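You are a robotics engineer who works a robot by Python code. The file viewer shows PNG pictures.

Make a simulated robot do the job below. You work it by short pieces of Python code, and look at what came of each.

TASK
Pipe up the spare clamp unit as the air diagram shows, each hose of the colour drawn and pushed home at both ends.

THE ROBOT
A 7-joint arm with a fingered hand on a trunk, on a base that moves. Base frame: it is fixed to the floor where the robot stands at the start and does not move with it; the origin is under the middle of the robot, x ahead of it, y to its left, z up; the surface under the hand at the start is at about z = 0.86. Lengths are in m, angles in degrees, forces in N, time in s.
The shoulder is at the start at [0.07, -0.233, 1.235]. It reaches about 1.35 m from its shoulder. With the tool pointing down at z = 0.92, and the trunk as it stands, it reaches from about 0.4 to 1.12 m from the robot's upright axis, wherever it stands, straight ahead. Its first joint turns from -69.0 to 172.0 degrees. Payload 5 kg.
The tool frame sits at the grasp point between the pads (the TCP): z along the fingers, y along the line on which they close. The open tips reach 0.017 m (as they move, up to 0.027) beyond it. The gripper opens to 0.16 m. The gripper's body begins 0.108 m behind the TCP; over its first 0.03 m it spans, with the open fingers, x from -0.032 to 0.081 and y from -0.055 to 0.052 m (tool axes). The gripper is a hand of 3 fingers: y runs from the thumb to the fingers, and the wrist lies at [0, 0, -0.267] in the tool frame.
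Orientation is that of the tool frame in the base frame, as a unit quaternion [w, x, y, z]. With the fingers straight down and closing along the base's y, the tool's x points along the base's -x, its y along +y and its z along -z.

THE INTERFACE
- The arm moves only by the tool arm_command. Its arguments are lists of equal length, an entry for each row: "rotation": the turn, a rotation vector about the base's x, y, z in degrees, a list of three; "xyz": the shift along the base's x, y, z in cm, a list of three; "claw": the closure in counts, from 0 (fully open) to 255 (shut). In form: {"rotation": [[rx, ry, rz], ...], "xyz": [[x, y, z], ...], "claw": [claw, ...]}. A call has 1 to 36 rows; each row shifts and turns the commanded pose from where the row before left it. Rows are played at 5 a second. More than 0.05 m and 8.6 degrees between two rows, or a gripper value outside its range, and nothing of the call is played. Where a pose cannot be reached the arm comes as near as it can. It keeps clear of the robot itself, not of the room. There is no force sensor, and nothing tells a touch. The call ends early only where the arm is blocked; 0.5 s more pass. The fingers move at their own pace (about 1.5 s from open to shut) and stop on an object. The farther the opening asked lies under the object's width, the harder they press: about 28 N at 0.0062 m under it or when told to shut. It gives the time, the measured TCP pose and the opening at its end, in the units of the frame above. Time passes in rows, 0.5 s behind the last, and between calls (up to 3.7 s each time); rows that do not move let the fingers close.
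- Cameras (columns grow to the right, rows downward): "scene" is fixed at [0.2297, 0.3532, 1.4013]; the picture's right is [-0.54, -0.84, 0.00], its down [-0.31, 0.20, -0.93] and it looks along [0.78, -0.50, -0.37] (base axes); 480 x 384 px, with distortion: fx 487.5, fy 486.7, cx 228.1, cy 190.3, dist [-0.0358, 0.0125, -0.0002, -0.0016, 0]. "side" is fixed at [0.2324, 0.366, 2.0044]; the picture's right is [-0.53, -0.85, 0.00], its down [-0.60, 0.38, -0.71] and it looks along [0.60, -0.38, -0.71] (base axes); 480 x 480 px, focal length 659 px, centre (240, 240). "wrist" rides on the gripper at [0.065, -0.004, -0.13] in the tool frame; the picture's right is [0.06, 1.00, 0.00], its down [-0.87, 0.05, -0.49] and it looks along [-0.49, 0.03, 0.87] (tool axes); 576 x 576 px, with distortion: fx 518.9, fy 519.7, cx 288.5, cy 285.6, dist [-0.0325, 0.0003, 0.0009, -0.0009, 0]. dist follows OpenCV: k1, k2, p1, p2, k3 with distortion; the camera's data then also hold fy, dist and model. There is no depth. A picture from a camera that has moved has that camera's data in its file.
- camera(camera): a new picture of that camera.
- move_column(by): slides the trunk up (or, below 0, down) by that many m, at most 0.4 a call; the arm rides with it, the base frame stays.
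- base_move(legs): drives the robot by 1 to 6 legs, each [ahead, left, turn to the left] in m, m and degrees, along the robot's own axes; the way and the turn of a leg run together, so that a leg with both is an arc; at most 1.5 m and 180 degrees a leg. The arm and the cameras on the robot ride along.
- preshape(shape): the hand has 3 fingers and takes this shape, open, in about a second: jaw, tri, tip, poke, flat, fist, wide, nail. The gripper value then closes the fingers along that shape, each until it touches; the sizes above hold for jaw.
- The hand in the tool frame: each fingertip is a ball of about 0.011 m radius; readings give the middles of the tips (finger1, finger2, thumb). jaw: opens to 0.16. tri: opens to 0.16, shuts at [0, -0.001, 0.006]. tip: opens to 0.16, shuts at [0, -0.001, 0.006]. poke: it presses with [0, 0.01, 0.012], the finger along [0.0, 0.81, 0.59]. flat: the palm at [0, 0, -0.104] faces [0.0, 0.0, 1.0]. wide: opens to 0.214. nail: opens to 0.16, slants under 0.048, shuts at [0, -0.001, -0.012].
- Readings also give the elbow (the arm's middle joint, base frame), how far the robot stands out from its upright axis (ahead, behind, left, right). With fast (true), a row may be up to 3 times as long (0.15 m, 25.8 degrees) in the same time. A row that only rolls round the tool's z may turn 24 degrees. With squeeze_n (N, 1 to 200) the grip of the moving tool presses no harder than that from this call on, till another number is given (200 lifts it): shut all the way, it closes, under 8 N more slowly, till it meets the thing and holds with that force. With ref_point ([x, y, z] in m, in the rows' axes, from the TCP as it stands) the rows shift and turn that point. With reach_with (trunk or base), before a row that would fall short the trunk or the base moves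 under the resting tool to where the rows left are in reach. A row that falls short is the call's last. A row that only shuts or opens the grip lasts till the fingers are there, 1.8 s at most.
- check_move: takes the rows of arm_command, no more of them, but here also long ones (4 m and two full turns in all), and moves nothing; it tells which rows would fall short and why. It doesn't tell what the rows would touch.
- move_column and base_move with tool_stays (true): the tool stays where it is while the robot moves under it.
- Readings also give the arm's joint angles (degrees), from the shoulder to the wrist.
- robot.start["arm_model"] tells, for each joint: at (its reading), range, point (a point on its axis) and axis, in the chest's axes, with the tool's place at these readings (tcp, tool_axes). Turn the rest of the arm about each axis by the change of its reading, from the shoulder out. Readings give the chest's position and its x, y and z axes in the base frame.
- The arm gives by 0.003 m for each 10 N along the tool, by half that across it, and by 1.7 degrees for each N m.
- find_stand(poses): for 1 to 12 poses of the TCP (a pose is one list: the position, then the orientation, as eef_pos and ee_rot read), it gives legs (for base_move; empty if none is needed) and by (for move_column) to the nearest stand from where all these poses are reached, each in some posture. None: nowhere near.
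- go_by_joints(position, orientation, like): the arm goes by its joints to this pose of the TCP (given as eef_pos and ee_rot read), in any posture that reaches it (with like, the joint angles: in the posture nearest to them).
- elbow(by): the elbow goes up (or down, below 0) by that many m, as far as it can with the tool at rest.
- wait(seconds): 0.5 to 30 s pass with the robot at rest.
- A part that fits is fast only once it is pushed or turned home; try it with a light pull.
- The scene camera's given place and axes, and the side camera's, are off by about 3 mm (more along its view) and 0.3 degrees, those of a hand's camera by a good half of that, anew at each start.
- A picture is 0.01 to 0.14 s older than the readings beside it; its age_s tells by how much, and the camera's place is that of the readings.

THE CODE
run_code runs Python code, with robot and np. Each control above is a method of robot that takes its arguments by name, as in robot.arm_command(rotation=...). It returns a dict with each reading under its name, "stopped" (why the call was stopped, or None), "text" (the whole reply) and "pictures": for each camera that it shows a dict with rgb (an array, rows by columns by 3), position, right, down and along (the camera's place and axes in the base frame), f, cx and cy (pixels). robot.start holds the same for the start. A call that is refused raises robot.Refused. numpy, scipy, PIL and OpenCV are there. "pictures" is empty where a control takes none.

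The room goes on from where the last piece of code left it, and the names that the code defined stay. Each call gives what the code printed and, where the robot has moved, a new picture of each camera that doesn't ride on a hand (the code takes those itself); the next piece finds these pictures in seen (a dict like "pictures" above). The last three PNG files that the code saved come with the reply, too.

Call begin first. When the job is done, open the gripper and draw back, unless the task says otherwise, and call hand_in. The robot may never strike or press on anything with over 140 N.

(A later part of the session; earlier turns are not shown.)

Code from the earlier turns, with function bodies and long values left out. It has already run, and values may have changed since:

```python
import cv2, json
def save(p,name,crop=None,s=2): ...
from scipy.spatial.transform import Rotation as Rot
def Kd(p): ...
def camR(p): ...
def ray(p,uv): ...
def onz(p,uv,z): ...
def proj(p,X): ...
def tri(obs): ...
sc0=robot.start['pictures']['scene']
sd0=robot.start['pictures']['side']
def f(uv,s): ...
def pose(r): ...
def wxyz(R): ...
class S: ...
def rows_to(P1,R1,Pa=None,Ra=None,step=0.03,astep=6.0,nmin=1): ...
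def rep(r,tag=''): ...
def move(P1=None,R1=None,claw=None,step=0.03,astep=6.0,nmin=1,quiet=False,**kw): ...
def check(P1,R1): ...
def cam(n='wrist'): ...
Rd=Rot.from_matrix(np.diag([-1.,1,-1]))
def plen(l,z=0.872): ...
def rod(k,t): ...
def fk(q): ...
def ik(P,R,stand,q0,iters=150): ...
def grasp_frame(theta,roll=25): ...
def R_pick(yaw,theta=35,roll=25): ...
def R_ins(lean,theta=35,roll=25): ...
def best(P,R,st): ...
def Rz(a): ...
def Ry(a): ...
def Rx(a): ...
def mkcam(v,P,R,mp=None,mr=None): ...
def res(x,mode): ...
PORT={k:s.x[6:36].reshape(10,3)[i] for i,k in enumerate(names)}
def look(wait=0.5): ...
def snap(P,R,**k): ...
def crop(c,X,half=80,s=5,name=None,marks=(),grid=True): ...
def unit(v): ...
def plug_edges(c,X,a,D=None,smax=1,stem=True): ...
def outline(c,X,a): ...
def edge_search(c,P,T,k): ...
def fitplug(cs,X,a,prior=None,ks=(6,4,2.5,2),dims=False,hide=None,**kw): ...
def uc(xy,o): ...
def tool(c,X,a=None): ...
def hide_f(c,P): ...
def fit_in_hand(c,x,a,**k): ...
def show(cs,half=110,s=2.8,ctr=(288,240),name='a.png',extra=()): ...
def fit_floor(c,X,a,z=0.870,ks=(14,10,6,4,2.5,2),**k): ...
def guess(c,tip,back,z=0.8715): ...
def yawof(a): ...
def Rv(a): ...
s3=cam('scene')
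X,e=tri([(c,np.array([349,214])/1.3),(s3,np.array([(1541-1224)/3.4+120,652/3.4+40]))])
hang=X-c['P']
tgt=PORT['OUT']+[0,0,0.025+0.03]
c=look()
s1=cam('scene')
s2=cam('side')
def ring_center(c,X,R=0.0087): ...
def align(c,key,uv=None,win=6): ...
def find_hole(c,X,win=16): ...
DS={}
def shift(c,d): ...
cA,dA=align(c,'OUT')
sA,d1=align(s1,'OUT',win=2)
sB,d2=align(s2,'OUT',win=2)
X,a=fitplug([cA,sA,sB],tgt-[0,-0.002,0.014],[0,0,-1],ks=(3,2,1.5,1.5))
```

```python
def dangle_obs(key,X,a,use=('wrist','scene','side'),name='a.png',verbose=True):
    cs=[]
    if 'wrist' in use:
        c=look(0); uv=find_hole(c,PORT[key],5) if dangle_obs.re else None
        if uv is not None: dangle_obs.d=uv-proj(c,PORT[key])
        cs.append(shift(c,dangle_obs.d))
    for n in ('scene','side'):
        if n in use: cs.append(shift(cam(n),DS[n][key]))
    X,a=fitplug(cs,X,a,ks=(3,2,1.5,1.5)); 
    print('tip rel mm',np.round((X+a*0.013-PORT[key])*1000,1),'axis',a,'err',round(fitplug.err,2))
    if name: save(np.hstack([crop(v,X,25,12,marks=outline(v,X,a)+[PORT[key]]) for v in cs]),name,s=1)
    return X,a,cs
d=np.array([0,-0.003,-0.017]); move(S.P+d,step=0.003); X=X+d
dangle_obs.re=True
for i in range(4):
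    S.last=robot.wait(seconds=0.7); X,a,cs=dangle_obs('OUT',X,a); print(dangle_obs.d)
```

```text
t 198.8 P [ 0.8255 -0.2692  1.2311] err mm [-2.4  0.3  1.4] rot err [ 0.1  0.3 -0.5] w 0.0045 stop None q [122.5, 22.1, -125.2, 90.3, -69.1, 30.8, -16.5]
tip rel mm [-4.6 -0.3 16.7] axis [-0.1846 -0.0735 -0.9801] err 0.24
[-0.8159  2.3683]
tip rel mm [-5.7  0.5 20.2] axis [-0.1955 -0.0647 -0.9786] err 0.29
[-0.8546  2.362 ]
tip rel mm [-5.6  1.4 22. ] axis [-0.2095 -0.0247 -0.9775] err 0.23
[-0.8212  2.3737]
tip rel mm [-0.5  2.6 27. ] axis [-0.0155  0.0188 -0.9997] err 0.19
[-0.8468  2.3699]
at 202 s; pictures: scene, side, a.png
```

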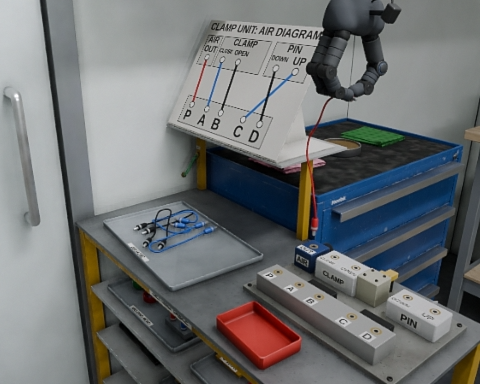

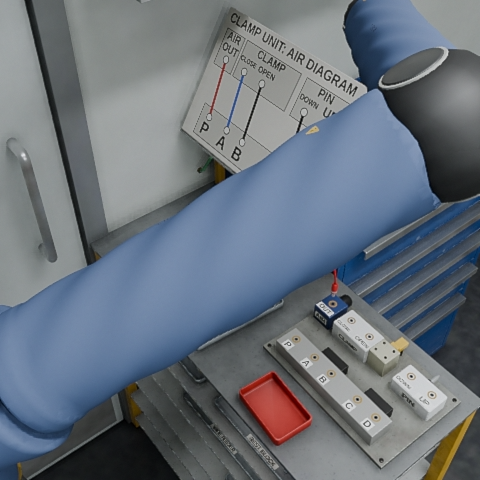

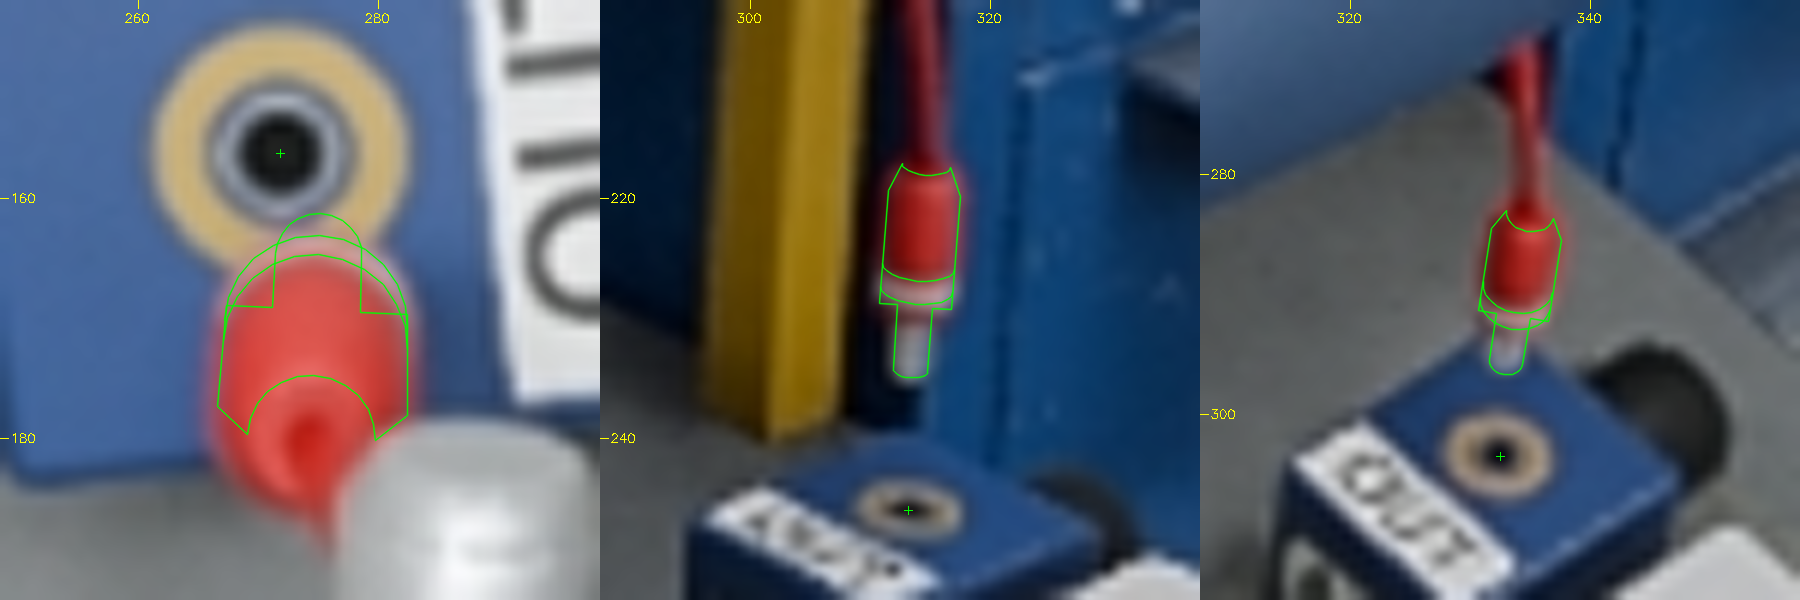

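```python
ims=[]
def grab(): ims.append(cam('scene')['rgb'][60:270,280:370])
grab()
robot.wait(seconds=5); grab()
move(S.P+[0,0,-0.01],step=0.005); grab()
move(S.P+[0,0.015,0],step=0.005); grab()
move(S.P+[0,-0.015,0.03],step=0.005); grab()
robot.wait(seconds=2); grab()
save(np.hstack(ims),'a.png',s=3.5)
```

```text
t 207.3 P [ 0.8263 -0.2696  1.2201] err mm [-1.6 -0.1  0.4] rot err [ 0.2  0.3 -0.5] w 0.0047 stop None q [121.7, 22.1, -125.1, 90.4, -68.7, 30.2, -16.2]
 t 208.2 P [ 0.8264 -0.2541  1.2203] err mm [-1.5  0.4  0.6] rot err [ 0.   0.3 -0.5] w 0.0047 stop None q [122.0, 23.1, -124.4, 92.9, -68.7, 29.2, -14.6]
 t 210.3 P [ 0.8264 -0.2702  1.2507] err mm [-1.5 -0.7  1. ] rot err [ 0.1  0.2 -0.5] w 0.0047 stop None q [123.8, 21.9, -125.1, 89.8, -69.9, 32.2, -17.1]
at 212 s; pictures: scene, side, a.png
```

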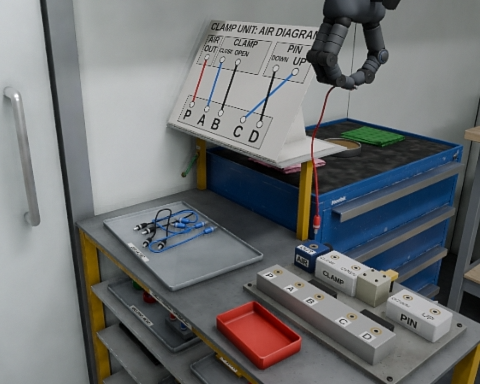

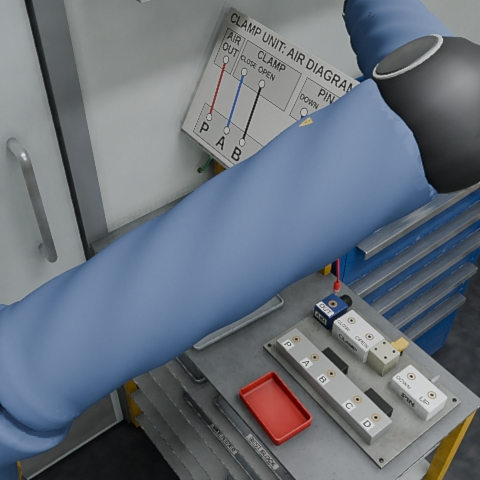

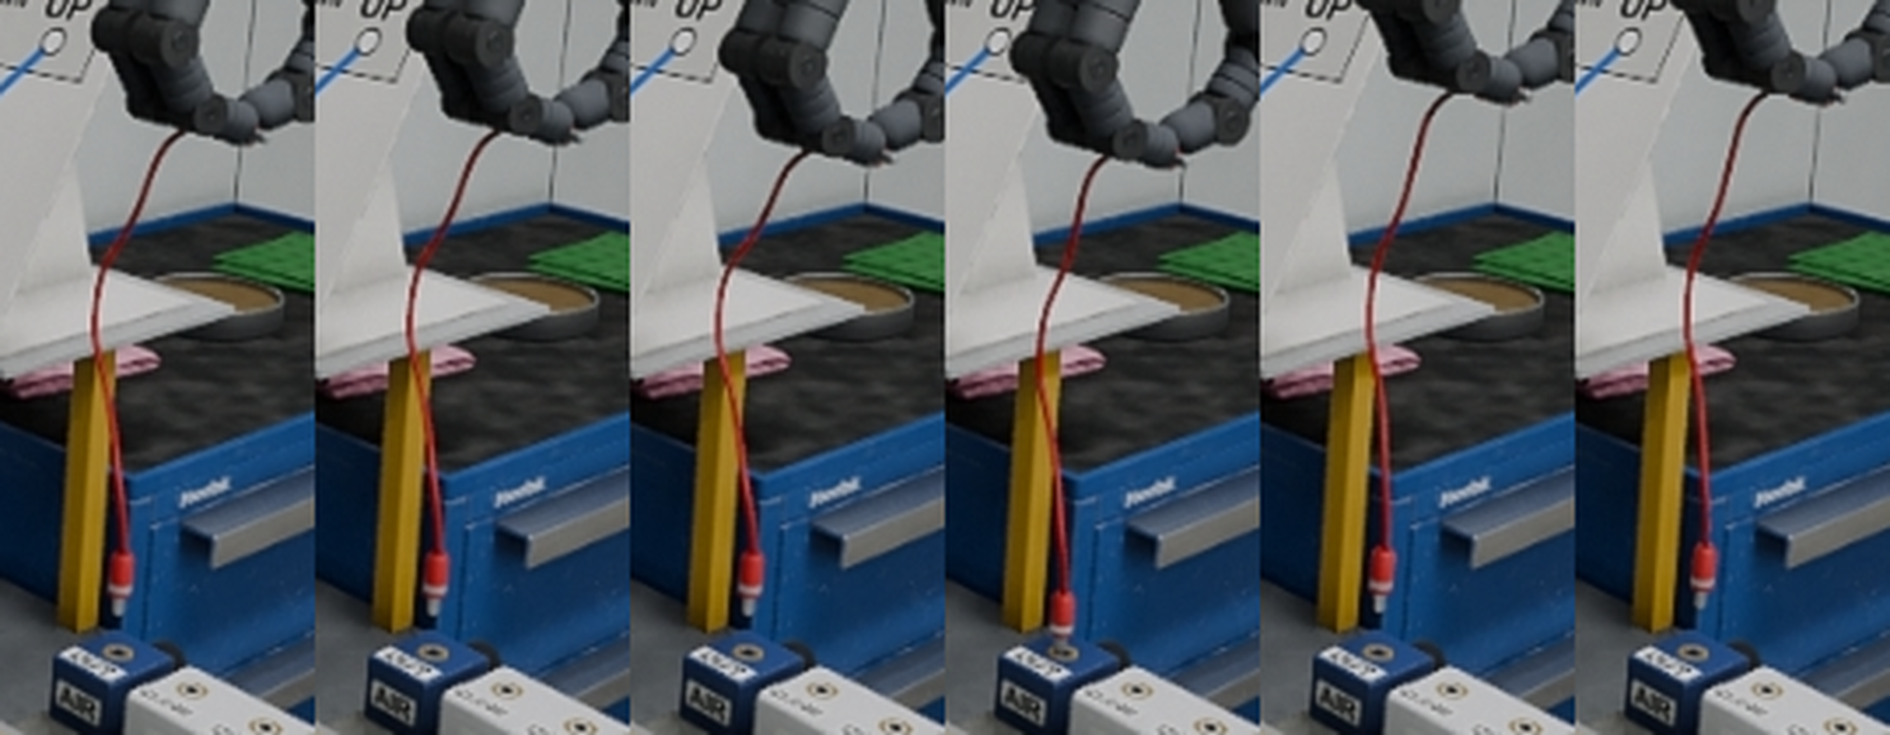

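```python
S.last=robot.wait(seconds=0.5)
X,a,cs=dangle_obs('OUT',PORT['OUT']+[0,-0.002,0.045],[0,0,-1],name=None)
X,a,cs=dangle_obs('OUT',X,a,name='b.png')
def path(wps,claw=None,**kw):
    """wps: list of (P,R or None,step[,astep]); one call if it fits"""
    ro=[];xy=[];Pa,Ra=S.P,S.R
    for w in wps:
        P=np.array(w[0],float);R=Ra if w[1] is None else w[1]
        r_,x_=rows_to(P,R,Pa,Ra,step=w[2],astep=w[3] if len(w)>3 else 6); ro+=r_;xy+=x_;Pa,Ra=P,R
    if claw is not None:S.claw=claw
    for i in range(0,len(ro),36):
        r=robot.arm_command(rotation=ro[i:i+36],xyz=xy[i:i+36],claw=[int(S.claw)]*len(ro[i:i+36]),**kw); S.last=r
        if r['stopped']: print(r['text']); S.P,S.R=pose(r); raise RuntimeError('stopped')
    S.P,S.R=Pa,Ra; rep(r); return r
e=X+a*0.013-PORT['OUT']
P1=S.P-[e[0],e[1],0]
path([(P1+[0,0,0.03],None,0.005),(P1+[0,0,-e[2]-0.008],None,0.0025)])
X,a,cs=dangle_obs('OUT',PORT['OUT']+[0,0,0.008],[0,0,-1])
```

```text
tip rel mm [ 1.2 -3.8 30.3] axis [ 0.0552 -0.0342 -0.9979] err 0.25
tip rel mm [ 1.6 -5.3 30.3] axis [ 0.0718 -0.0872 -0.9936] err 0.26
 t 220.3 P [ 0.8262 -0.2622  1.2134] err mm [-0.1  2.   1.9] rot err [ 0.1  0.2 -0.5] w 0.0046 stop None q [121.4, 22.7, -124.8, 91.6, -68.5, 29.3, -15.4]
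tip rel mm [-0.9 -0.3  1.1] axis [ 0.0786 -0.1458 -0.9862] err 0.29
at 221 s; pictures: scene, side, b.png, a.png
```

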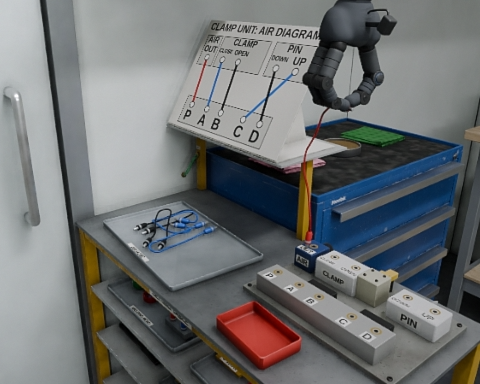

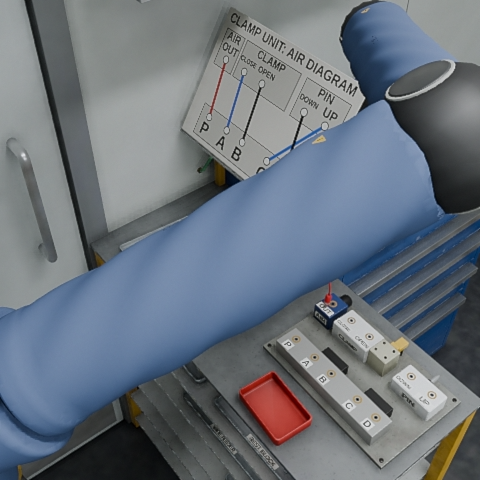

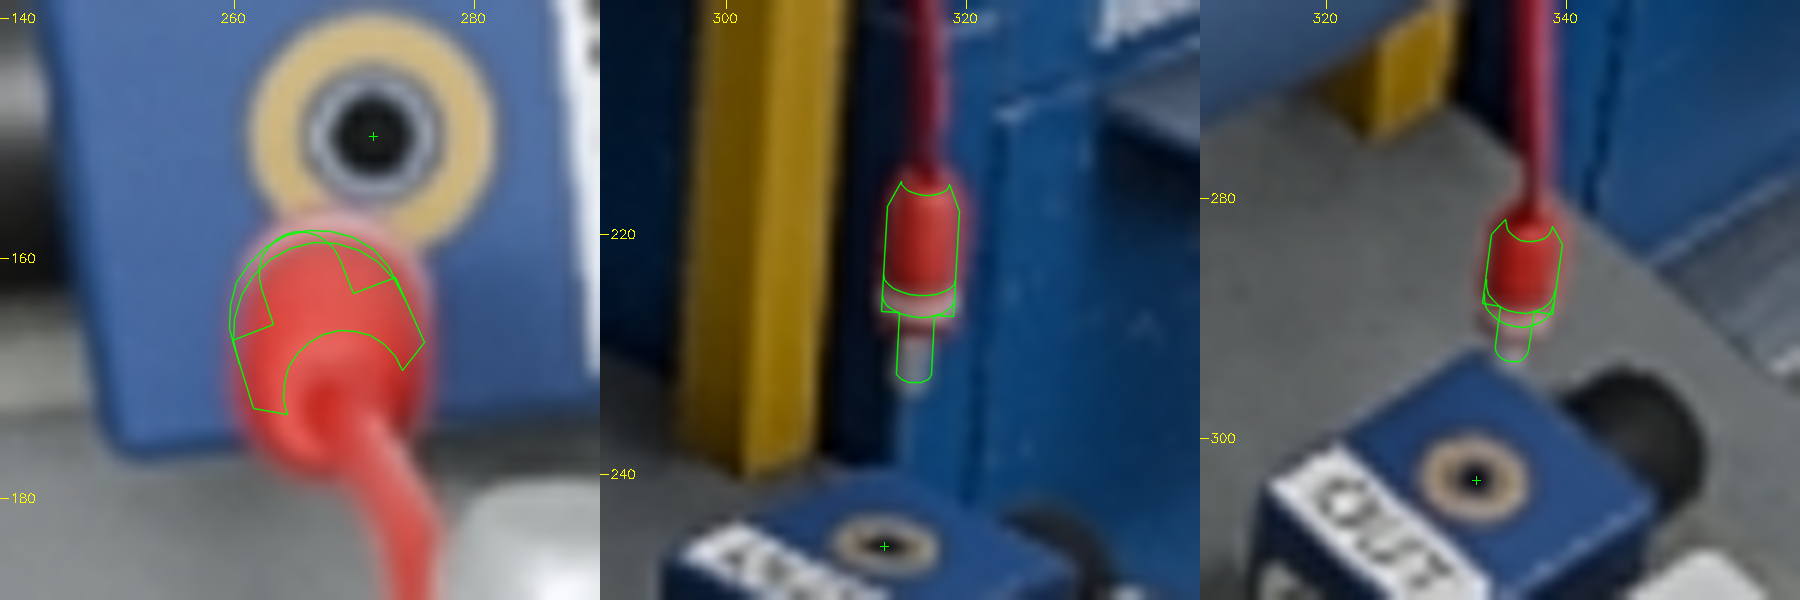

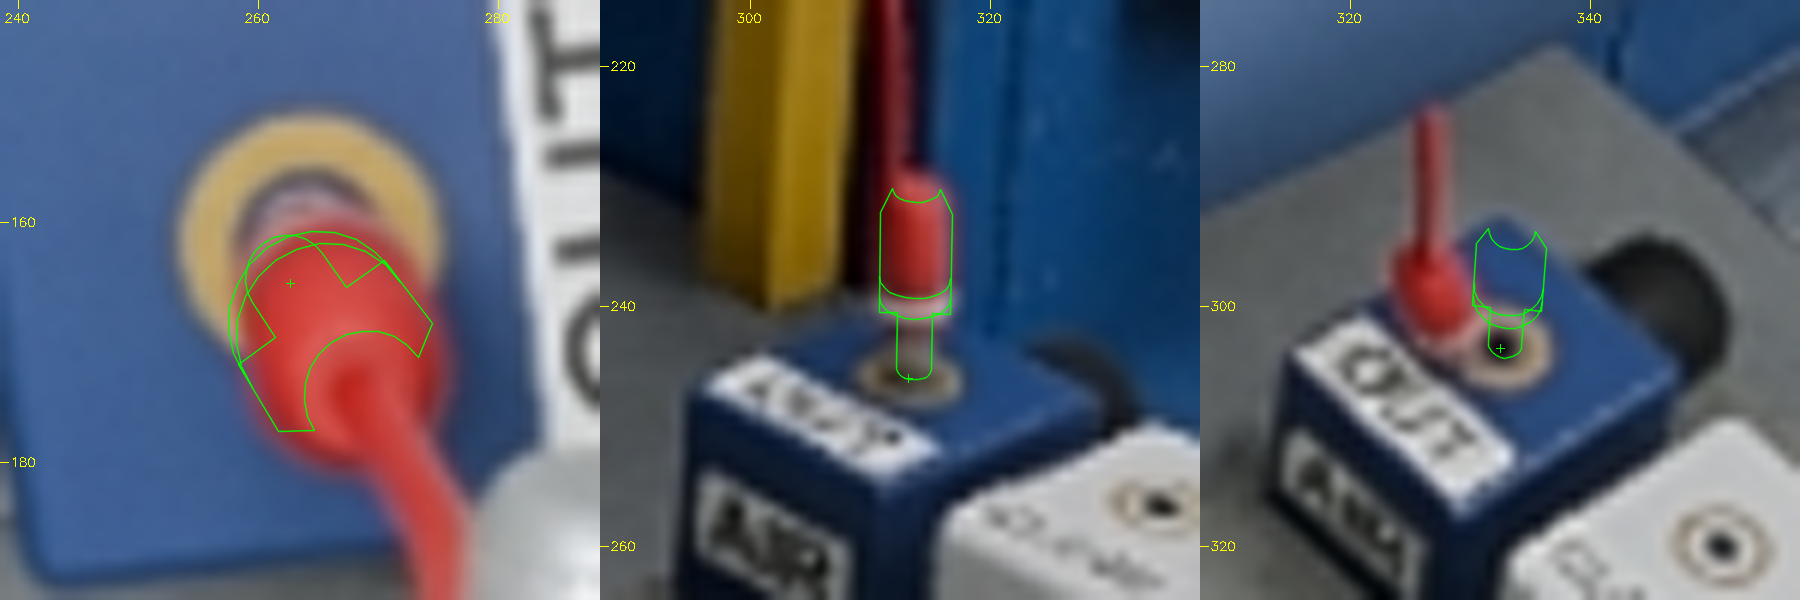

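```python
def three(key,half=25,s=12,name='a.png',dz=0.012):
    cs=[look(0.5),shift(cam('scene'),DS['scene'][key]),shift(cam('side'),DS['side'][key])]
    save(np.hstack([crop(v,PORT[key]+[0,0,dz],half,s,marks=[PORT[key]]) for v in cs]),name,s=1); return cs
cs=three('OUT',half=30,s=10)
```

```text
at 222 s; pictures: scene, side, a.png
```

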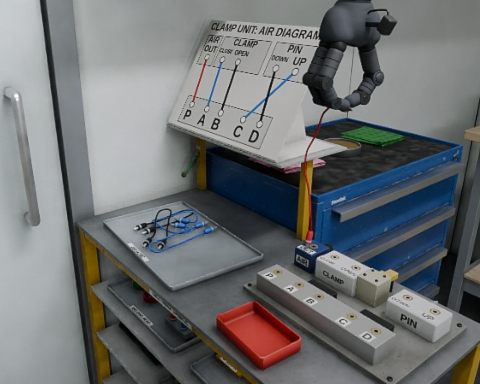

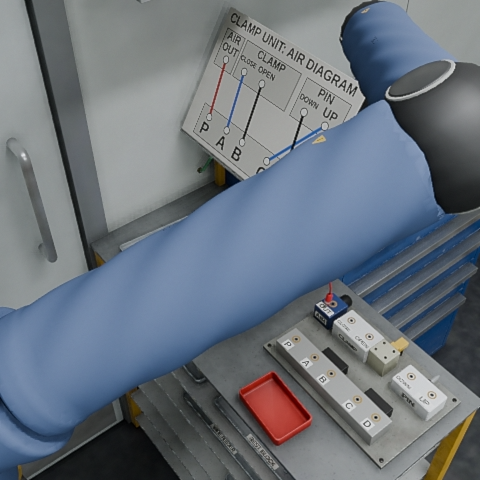

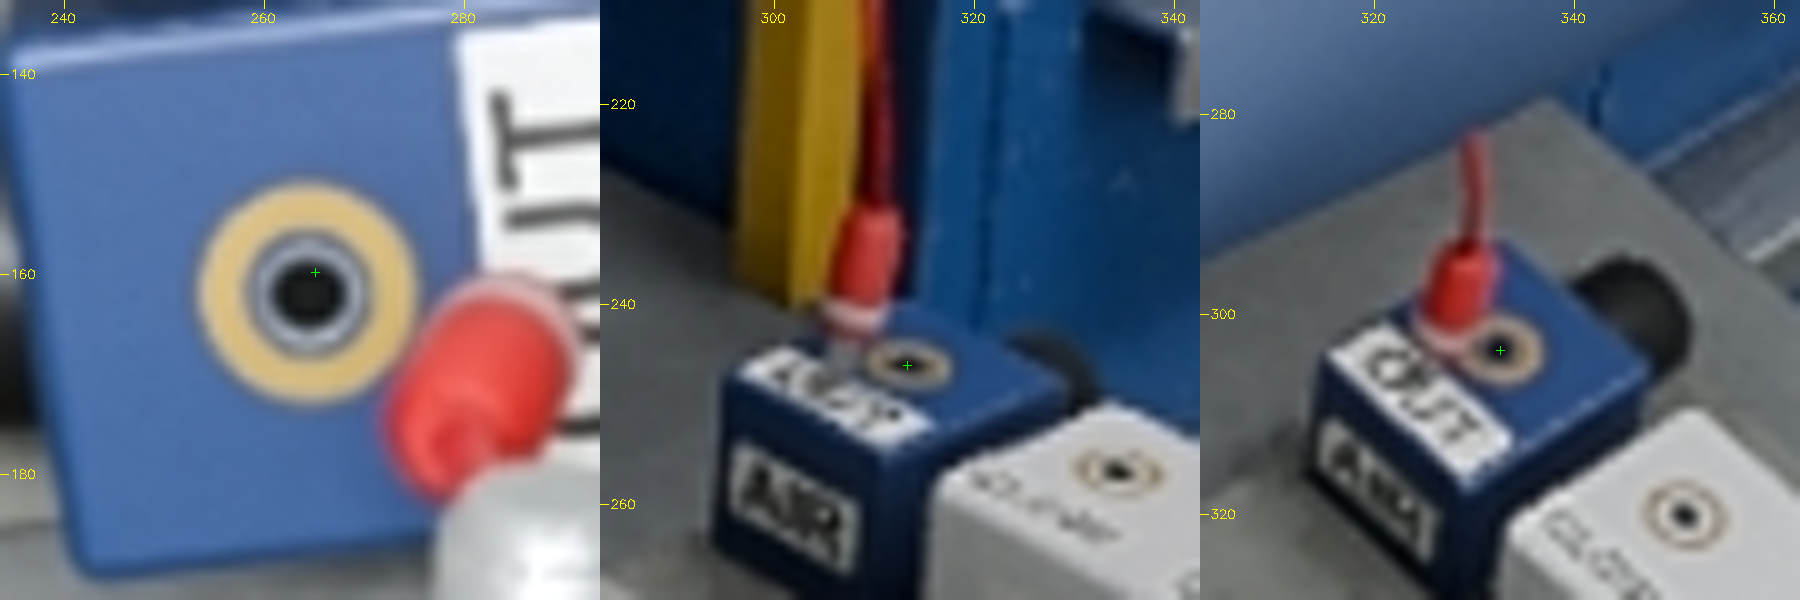

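```python
path([(S.P+[0,0,0.06],None,0.01),([0.88,-0.12,1.25],None,0.012)])
path([([0.99,-0.12,1.19],None,0.012),([1.0,-0.12,1.12],None,0.012),([1.0,-0.07,0.95],None,0.012)])
s1=cam('scene')
path([([1.01,-0.065,0.885],None,0.01),([1.01,-0.065,0.867],None,0.005)])
c1=look()
move(claw=218); robot.wait(seconds=0.5); move(S.P+[0,0,0.02],step=0.01); move([1.02,-0.07,0.98]); c2=look()
save(np.hstack([c['rgb'] for c in (c1,c2)]),'a.png',s=1.4)
```

```text
t 226.2 P [ 0.8783 -0.1192  1.2524] err mm [-1.7  0.8  2.4] rot err [ 0.1  0.2 -0.5] w 0.0046 stop None q [126.0, 24.5, -117.2, 110.3, -68.9, 28.0, 2.2]
 t 233.0 P [ 0.9999 -0.0684  0.9516] err mm [-0.1  1.6  1.6] rot err [-0.  -0.1  0.1] w 0.0047 stop None q [103.2, 10.2, -122.9, 106.3, -57.2, 5.6, 12.5]
 t 236.3 P [ 1.009  -0.0648  0.8705] err mm [-1.   0.2  3.5] rot err [-0.  -0.1  0.1] w 0.0047 stop None q [96.8, 7.9, -125.7, 101.8, -54.5, 1.1, 10.7]
 t 238.2 P [ 1.0091 -0.0648  0.8706] err mm [-0.9  0.2  3.6] rot err [-0.  -0.1  0.1] w 0.0219 stop None q [96.8, 7.8, -125.7, 101.8, -54.5, 1.1, 10.7]
 t 239.6 P [ 1.0096 -0.0643  0.8881] err mm [-0.4  0.7  1.1] rot err [-0.  -0.2  0.1] w 0.0219 stop None q [98.1, 8.3, -124.8, 102.9, -55.4, 1.9, 11.2]
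 t 240.9 P [ 1.0191 -0.0697  0.9828] err mm [-0.9  0.3  2.8] rot err [-0.  -0.1  0.1] w 0.0219 stop None q [104.9, 9.2, -121.0, 105.9, -58.5, 7.8, 13.4]
at 241 s; pictures: scene, side, a.png
```

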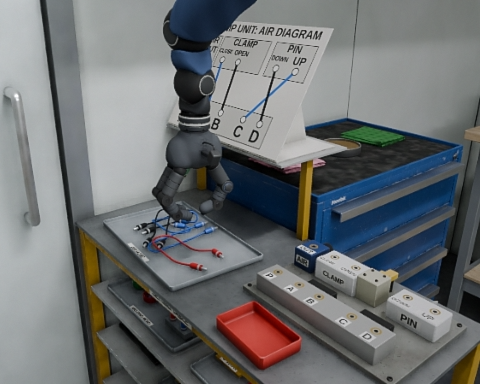

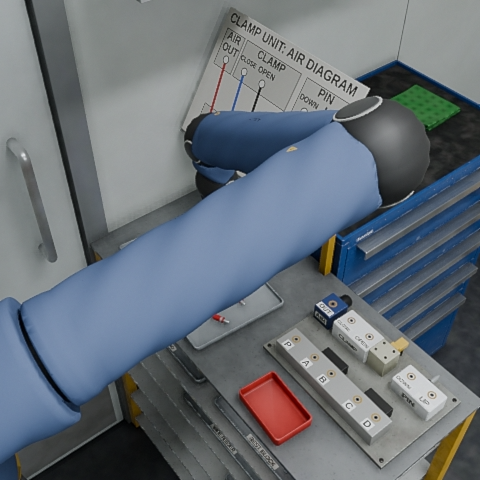

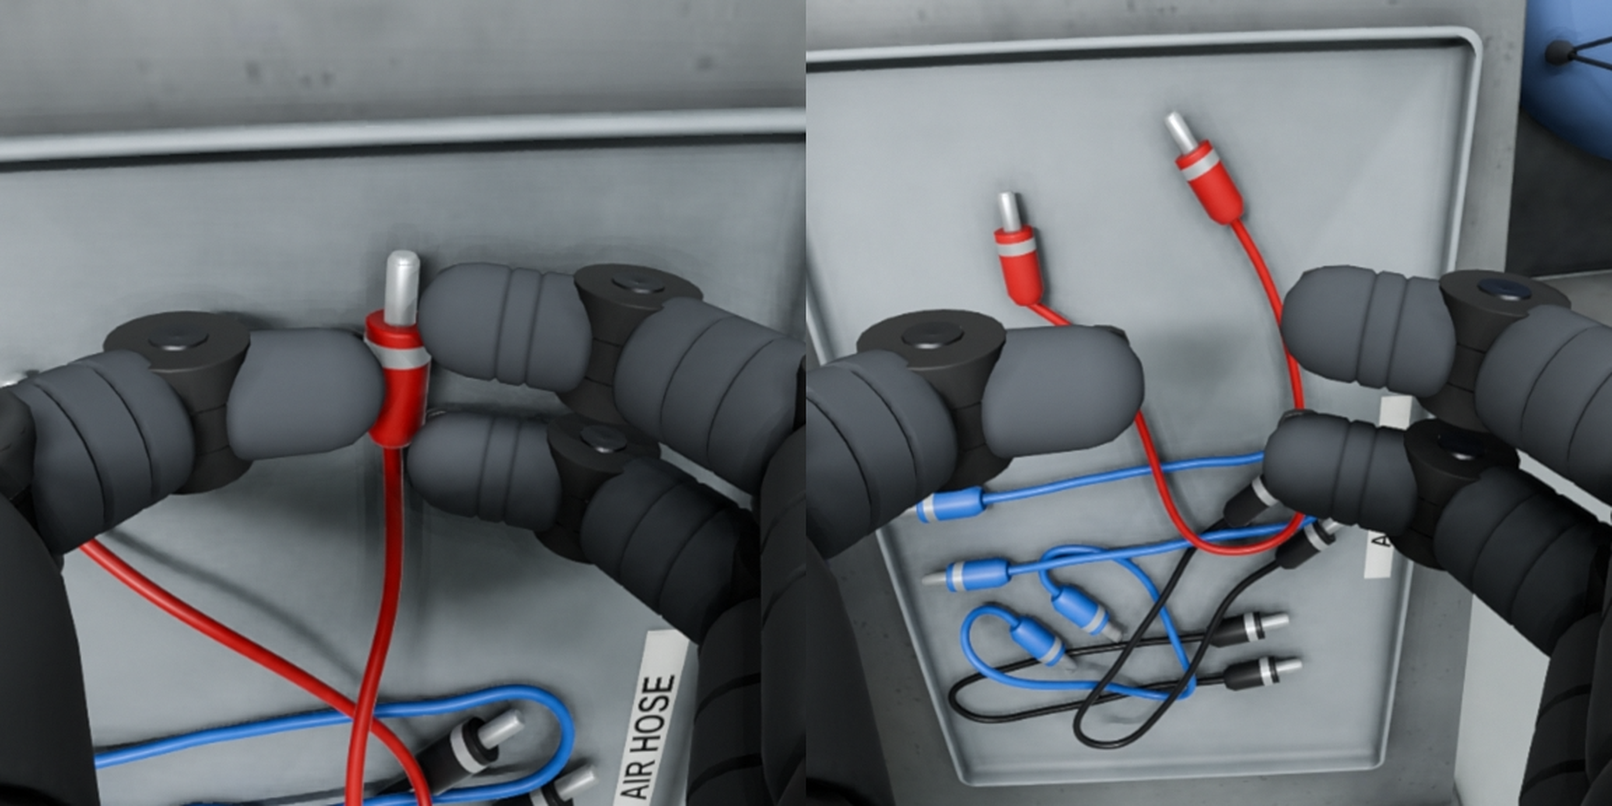

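```python
print([l for l in S.last['text'].split('\n') if 'turn' in l])
r1=fit_floor(c2,*guess(c2,((1009-806)/1.4,195/1.4),((1026-806)/1.4,302/1.4)),z=0.8715,ks=(4,2.5,2))
r2=fit_floor(c2,*guess(c2,((1173-806)/1.4,116/1.4),((1232-806)/1.4,221/1.4)),z=0.8715,ks=(4,2.5,2))
def Rh(yaw,tilt=0):
    """level hand, fingers pointing along yaw, camera on top, tilted down by tilt"""
    return Rz(yaw)*Ry(tilt)*Rot.from_matrix(np.array([[0,0,1],[0,-1,0],[1,0,0.]]))
def stand():
    r=S.last; c=r['chest position']; return (c[0],c[1],r['robot x, y, heading'][2],c[2])
st=stand(); print(st)
for y in (-90,-70,-50,-30,-10,10):
    for k in ('P','D'):
        b=best(PORT[k]+[0,0,0.025],Rh(y,3),st); print(y,k,None if b is None else (np.round(b[0]),round(b[2]),b[3][3],b[3][5]))
```

```text
[]
floor plug [ 1.0223 -0.1341  0.8712] [-0.9967 -0.0779 -0.0249] yaw -175.5 err 0.05
floor plug [ 0.9971 -0.0741  0.8714] [-0.8536 -0.5204 -0.0225] yaw -148.6 err 0.28
(0.8808, 0.5725, -84.7, 1.4346)
-90 P (array([ -5.,  14., -39., 113.,  47., -16.,  88.]), 31, array([0.5453, 0.4897, 0.8853]), array([0.8516, 0.1059, 0.9466]))
-90 D (array([-11.,  33., -25., 116.,  35., -18., 109.]), 28, array([0.365 , 0.5153, 0.9576]), array([0.6291, 0.0847, 0.9461]))
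-70 P (array([ 10.,  39., -60., 115.,  43., -20., 114.]), 29, array([0.3403, 0.3548, 0.9919]), array([0.7605, 0.0898, 0.9466]))
-70 D (array([ 11.,  61., -61., 112.,  42., -11., 136.]), 32, array([0.1916, 0.3668, 1.1474]), array([0.538 , 0.0686, 0.9461]))
-50 P (array([-10.,  13.,  -4., 112., -29.,  -7., 107.]), 32, array([0.5244, 0.526 , 0.8914]), array([0.6804, 0.0436, 0.9466]))
-50 D (array([-10.,  21.,  16., 105., -46.,   6., 114.]), 38, array([0.4457, 0.5175, 0.9167]), array([0.4579, 0.0224, 0.9461]))
-30 P (array([  1.,  32., -15., 105., -34.,  10., 119.]), 39, array([0.3761, 0.4162, 0.9552]), array([ 0.621 , -0.0273,  0.9466]))
-30 D (array([ -3.,  43.,  -3.,  95., -41.,  29., 120.]), 43, array([0.2808, 0.4317, 1.0236]), array([ 0.3985, -0.0485,  0.9461]))
-10 P (array([ 22.,  47., -44.,  95., -27.,  33., 127.]), 45, array([0.2825, 0.2731, 1.077 ]), array([ 0.5893, -0.1142,  0.9466]))
-10 D (array([ 20.,  57., -38.,  84., -36.,  53., 121.]), 48, array([0.2144, 0.3029, 1.1448]), array([ 0.3668, -0.1354,  0.9461]))
10 P (array([ 39.,  44., -57.,  81., -48.,  51., 114.]), 36, array([0.3191, 0.1688, 1.12  ]), array([ 0.5893, -0.2067,  0.9466]))
10 D (array([ 52.,  54., -77.,  67., -51.,  75., 103.]), 33, array([0.2535, 0.1589, 1.225 ]), array([ 0.3668, -0.2279,  0.9461]))
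at 241 s; pictures: none, as the robot has not moved
```

```python
print(tri([(sc0,f((660,920),2.5)*0+f((657,898),2.5)),(sd0,f((692,1092),2.5))]))
def Rb(a): return Rz(yawof(a))*Rd   # vertical hand, stem toward -x of tool
Xc,ac=r2; G=Xc-0.019*ac
move([1.0,-0.07,1.0],Rz(-75)*Rd); 
print(check([G[0],G[1],0.92],Rb(ac)*Rx(-1.5)))
v=snap([G[0]-0.02*ac[0]*-1,G[1]-0.02*ac[1]*-1,0.91],Rb(ac)*Rx(-1.5))
Xc,ac=fit_floor(v,Xc,ac,z=0.8715,ks=(8,6,4,2.5,2))
show([v],half=200,s=2.5,ctr=(288,260))
```

```text
(array([ 0.7096, -0.0171,  0.8735]), [[-1.1, -0.0], [1.0, 0.1]])
 t 244.2 P [ 0.9979 -0.0708  1.0019] err mm [-2.1 -0.8  1.9] rot err [ 0.1 -0.1 -0.5] w 0.0219 stop None q [101.1, 13.9, -113.1, 108.1, -67.6, 3.9, 83.4]
every row is in reach
fingertips at the last pose, as now bent (base frame): [[1.036, -0.075, 0.933], [1.01, -0.091, 0.934], [0.999, -0.044, 0.934]]
 t 247.2 P [ 0.9943 -0.0765  0.9118] err mm [-2.  -1.9  1.8] rot err [ 0.5 -0.2 -0.2] w 0.0219 stop None q [88.9, 15.7, -109.6, 103.8, -70.1, -6.8, 151.1]
floor plug [ 0.9983 -0.0729  0.8719] [-0.8521 -0.5212 -0.047 ] yaw -148.5 err 0.27
at 248 s; pictures: scene, side, a.png
```

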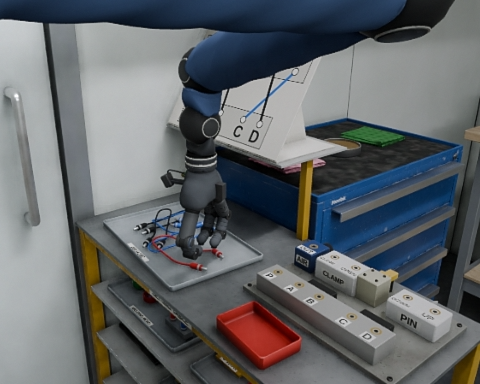

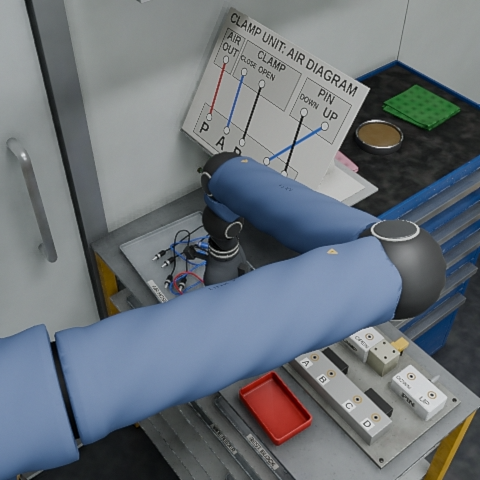

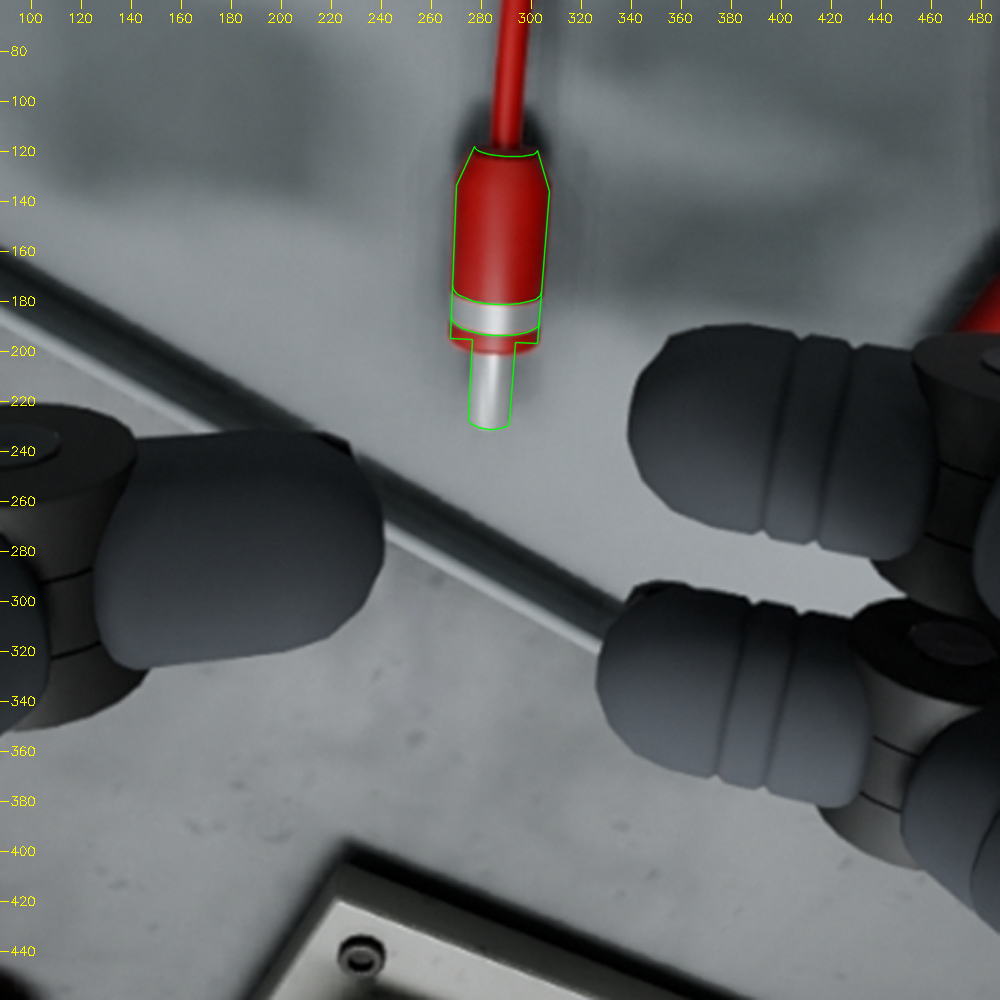

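```python
G=Xc-0.019*ac
move([G[0],G[1],0.885],step=0.01); c=snap([G[0],G[1],0.872],S.R,step=0.01)
x,a=fit_in_hand(c,*tool(c,Xc,ac),ks=(8,5,3,2))
d=S.R.apply([x[0]+0.019,x[1]+0.001,0]); d[2]=0; print(d)
c0=snap(S.P+d+[0,0,-0.006-0.0005],S.R); x,a=fit_in_hand(c0,[-0.019,-0.001,-0.006],a,ks=(8,5,3,2))
move(claw=255,squeeze_n=5); c1=look(); print(c1['tips'],c1['w'])
move(S.P+[0,0,0.015],step=0.006); c2=look(); print(c2['tips'],c2['w'])
for c in (c1,c2): x,a=fit_in_hand(c,x,a)
show([c0,c1,c2],ctr=(288,300))
```

```text
t 248.9 P [ 1.0132 -0.063   0.887 ] err mm [-1.2 -0.   2. ] rot err [ 0.4 -0.2  0.1] w 0.0219 stop None q [86.8, 13.6, -110.0, 102.4, -69.5, -8.6, 151.7]
 t 249.7 P [ 1.0131 -0.0644  0.8743] err mm [-1.3 -1.4  2.3] rot err [ 0.4 -0.3  0.1] w 0.0219 stop None q [85.8, 13.5, -110.4, 101.6, -69.0, -9.4, 151.1]
plug world [ 1.0007 -0.0713  0.8732] [-0.8457 -0.5265 -0.0866] tool [-0.0151 -0.0001  0.0008] [-0.9966  0.0055  0.0818] err 0.21
[0.0038 0.0013 0.    ]
 t 250.9 P [ 1.0165 -0.0626  0.8687] err mm [-1.8 -0.9  3.2] rot err [ 0.4 -0.3  0.1] w 0.0219 stop None q [85.4, 13.1, -110.5, 101.0, -68.8, -9.7, 150.9]
plug world [ 1.0006 -0.0705  0.8732] [-0.842  -0.5308 -0.0965] tool [-0.0185 -0.0016 -0.0057] [-0.9958  0.0101  0.0911] err 0.16
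 t 253.1 P [ 1.0168 -0.0621  0.8687] err mm [-1.5 -0.4  3.2] rot err [ 0.4 -0.3  0.1] w 0.0029 stop None q [85.4, 13.0, -110.5, 101.0, -68.8, -9.7, 151.0]
[[ 0.0155  0.0083 -0.0132]
 [-0.014   0.0127 -0.0106]
 [ 0.0005 -0.0145 -0.0138]] 0.0026
 t 254.5 P [ 1.0168 -0.0618  0.8817] err mm [-1.5 -0.1  1.2] rot err [ 0.4 -0.3  0.1] w 0.0026 stop None q [86.1, 13.3, -109.8, 101.9, -69.6, -9.1, 151.5]
[[ 0.0155  0.0083 -0.0132]
 [-0.014   0.0127 -0.0106]
 [-0.0002 -0.0154 -0.0128]] 0.0022
plug world [ 0.9998 -0.071   0.8731] [-0.8629 -0.5052 -0.0154] tool [-0.0195 -0.0015 -0.0056] [-0.9997 -0.0207  0.0092] err 0.01
plug world [ 0.9986 -0.0715  0.8854] [-0.8687 -0.4952  0.0093] tool [-0.0209 -0.002  -0.0039] [-0.9994 -0.0311 -0.0156] err 0.0
at 255 s; pictures: scene, side, a.png
```

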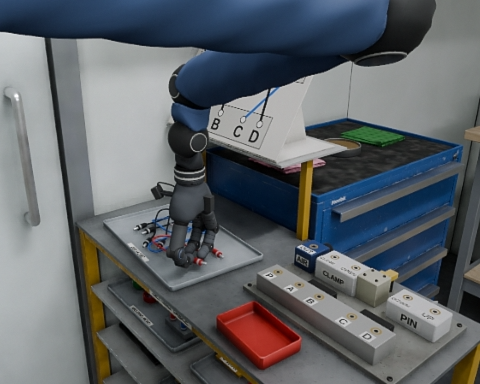

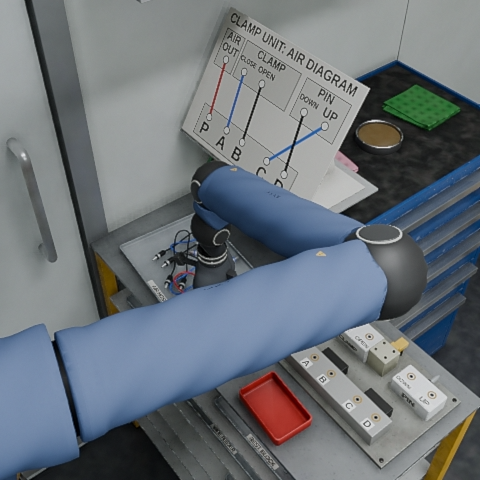

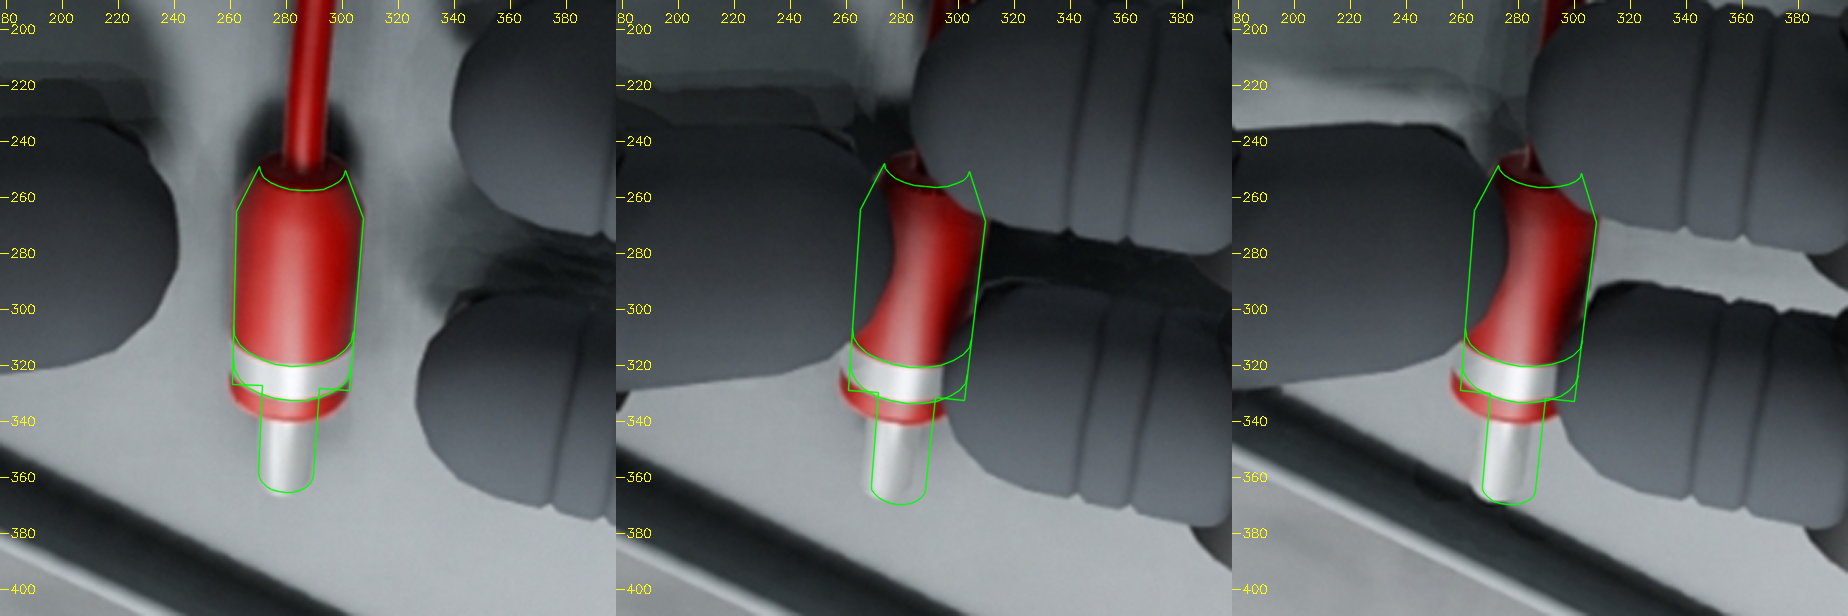

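```python
move([1.0,-0.07,1.0],step=0.015,squeeze_n=8)
move([0.97,-0.06,1.19],step=0.015)
for psi in (-60,30,130):
    R=Rz(psi)*Rd; print(check([0.97,-0.06,1.19],R)[:200]); move(None,R,astep=8)
c=look(); x,a=fit_in_hand(c,x,a); print(c['tips'],S.last['elbow'])
show([c],half=250,s=2,ctr=(288,300))
print(check([0.96,-0.08,1.16],Rh(-50,45)));print(check([0.96,-0.08,1.16],Rh(-50,0)))
```

```text
t 257.3 P [ 0.9975 -0.0702  1.0031] err mm [-2.5 -0.2  3.1] rot err [ 0.4 -0.3 -0. ] w 0.0011 stop None q [95.4, 16.0, -107.8, 108.0, -72.2, -1.3, 154.9]
 t 260.4 P [ 0.9692 -0.0583  1.1926] err mm [-0.8  1.7  2.6] rot err [ 0.4 -0.2  0.1] w 0.0011 stop None q [116.7, 18.9, -109.2, 115.3, -69.5, 17.2, 159.3]
every row is in reach
fingertips at the last pose, as now bent (base frame): [[0.966, -0.044, 1.206], [0.986, -0.067, 1.204], [0.955, -0.067, 1.204]]
 t 263.4 P [ 0.9675 -0.0598  1.1915] err mm [-2.5  0.2  1.5] rot err [ 0.   0.  -0.3] w 0.0001 stop None q [122.3, 16.4, -116.4, 115.0, -62.4, 21.0, 72.1]
every row is in reach
fingertips at the last pose, as now bent (base frame): [[0.952, -0.062, 1.206], [0.975, -0.041, 1.203], [0.975, -0.072, 1.204]]
 t 266.3 P [ 0.9679 -0.0603  1.191 ] err mm [-2.1 -0.3  1. ] rot err [ 0.1  0.1 -0.1] w 0.0001 stop None q [127.8, 13.2, -124.0, 115.4, -53.4, 23.5, -16.0]
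every row is in reach
fingertips at the last pose, as now bent (base frame): [[0.973, -0.075, 1.206], [0.949, -0.057, 1.203], [0.979, -0.051, 1.204]]
 t 269.5 P [ 0.9684 -0.0596  1.1914] err mm [-1.6  0.4  1.4] rot err [-0.  -0.1 -0.2] w 0.0001 stop None q [130.7, 11.4, -128.0, 115.8, -48.1, 24.3, -114.6]
plug world [0.8911 0.0324 1.0545] [-0.3239  0.7745  0.5434] tool [-0.1215  0.0003  0.1366] [-0.8019 -0.2483 -0.5434] err 0.09
[[ 0.0146  0.006  -0.014 ]
 [-0.0146  0.0129 -0.011 ]
 [ 0.0001 -0.0141 -0.0116]] [0.6142, 0.0468, 1.7879]
every row is in reach
fingertips at the last pose, as now bent (base frame): [[0.954, -0.084, 1.182], [0.936, -0.074, 1.159], [0.963, -0.064, 1.17]]
would fall short: row 9, 10, 11 (row 9: joint 7 at its end (1 is at the shoulder); short by 0.003 m and 8.0 degrees; another posture of the arm reaches the last pose; with reach_with the robot looks for a place from which the rows are in reach)
fingertips at the last pose, as now bent (base frame): [[0.945, -0.073, 1.177], [0.941, -0.079, 1.147], [0.961, -0.061, 1.162]]
at 270 s; pictures: scene, side, a.png
```

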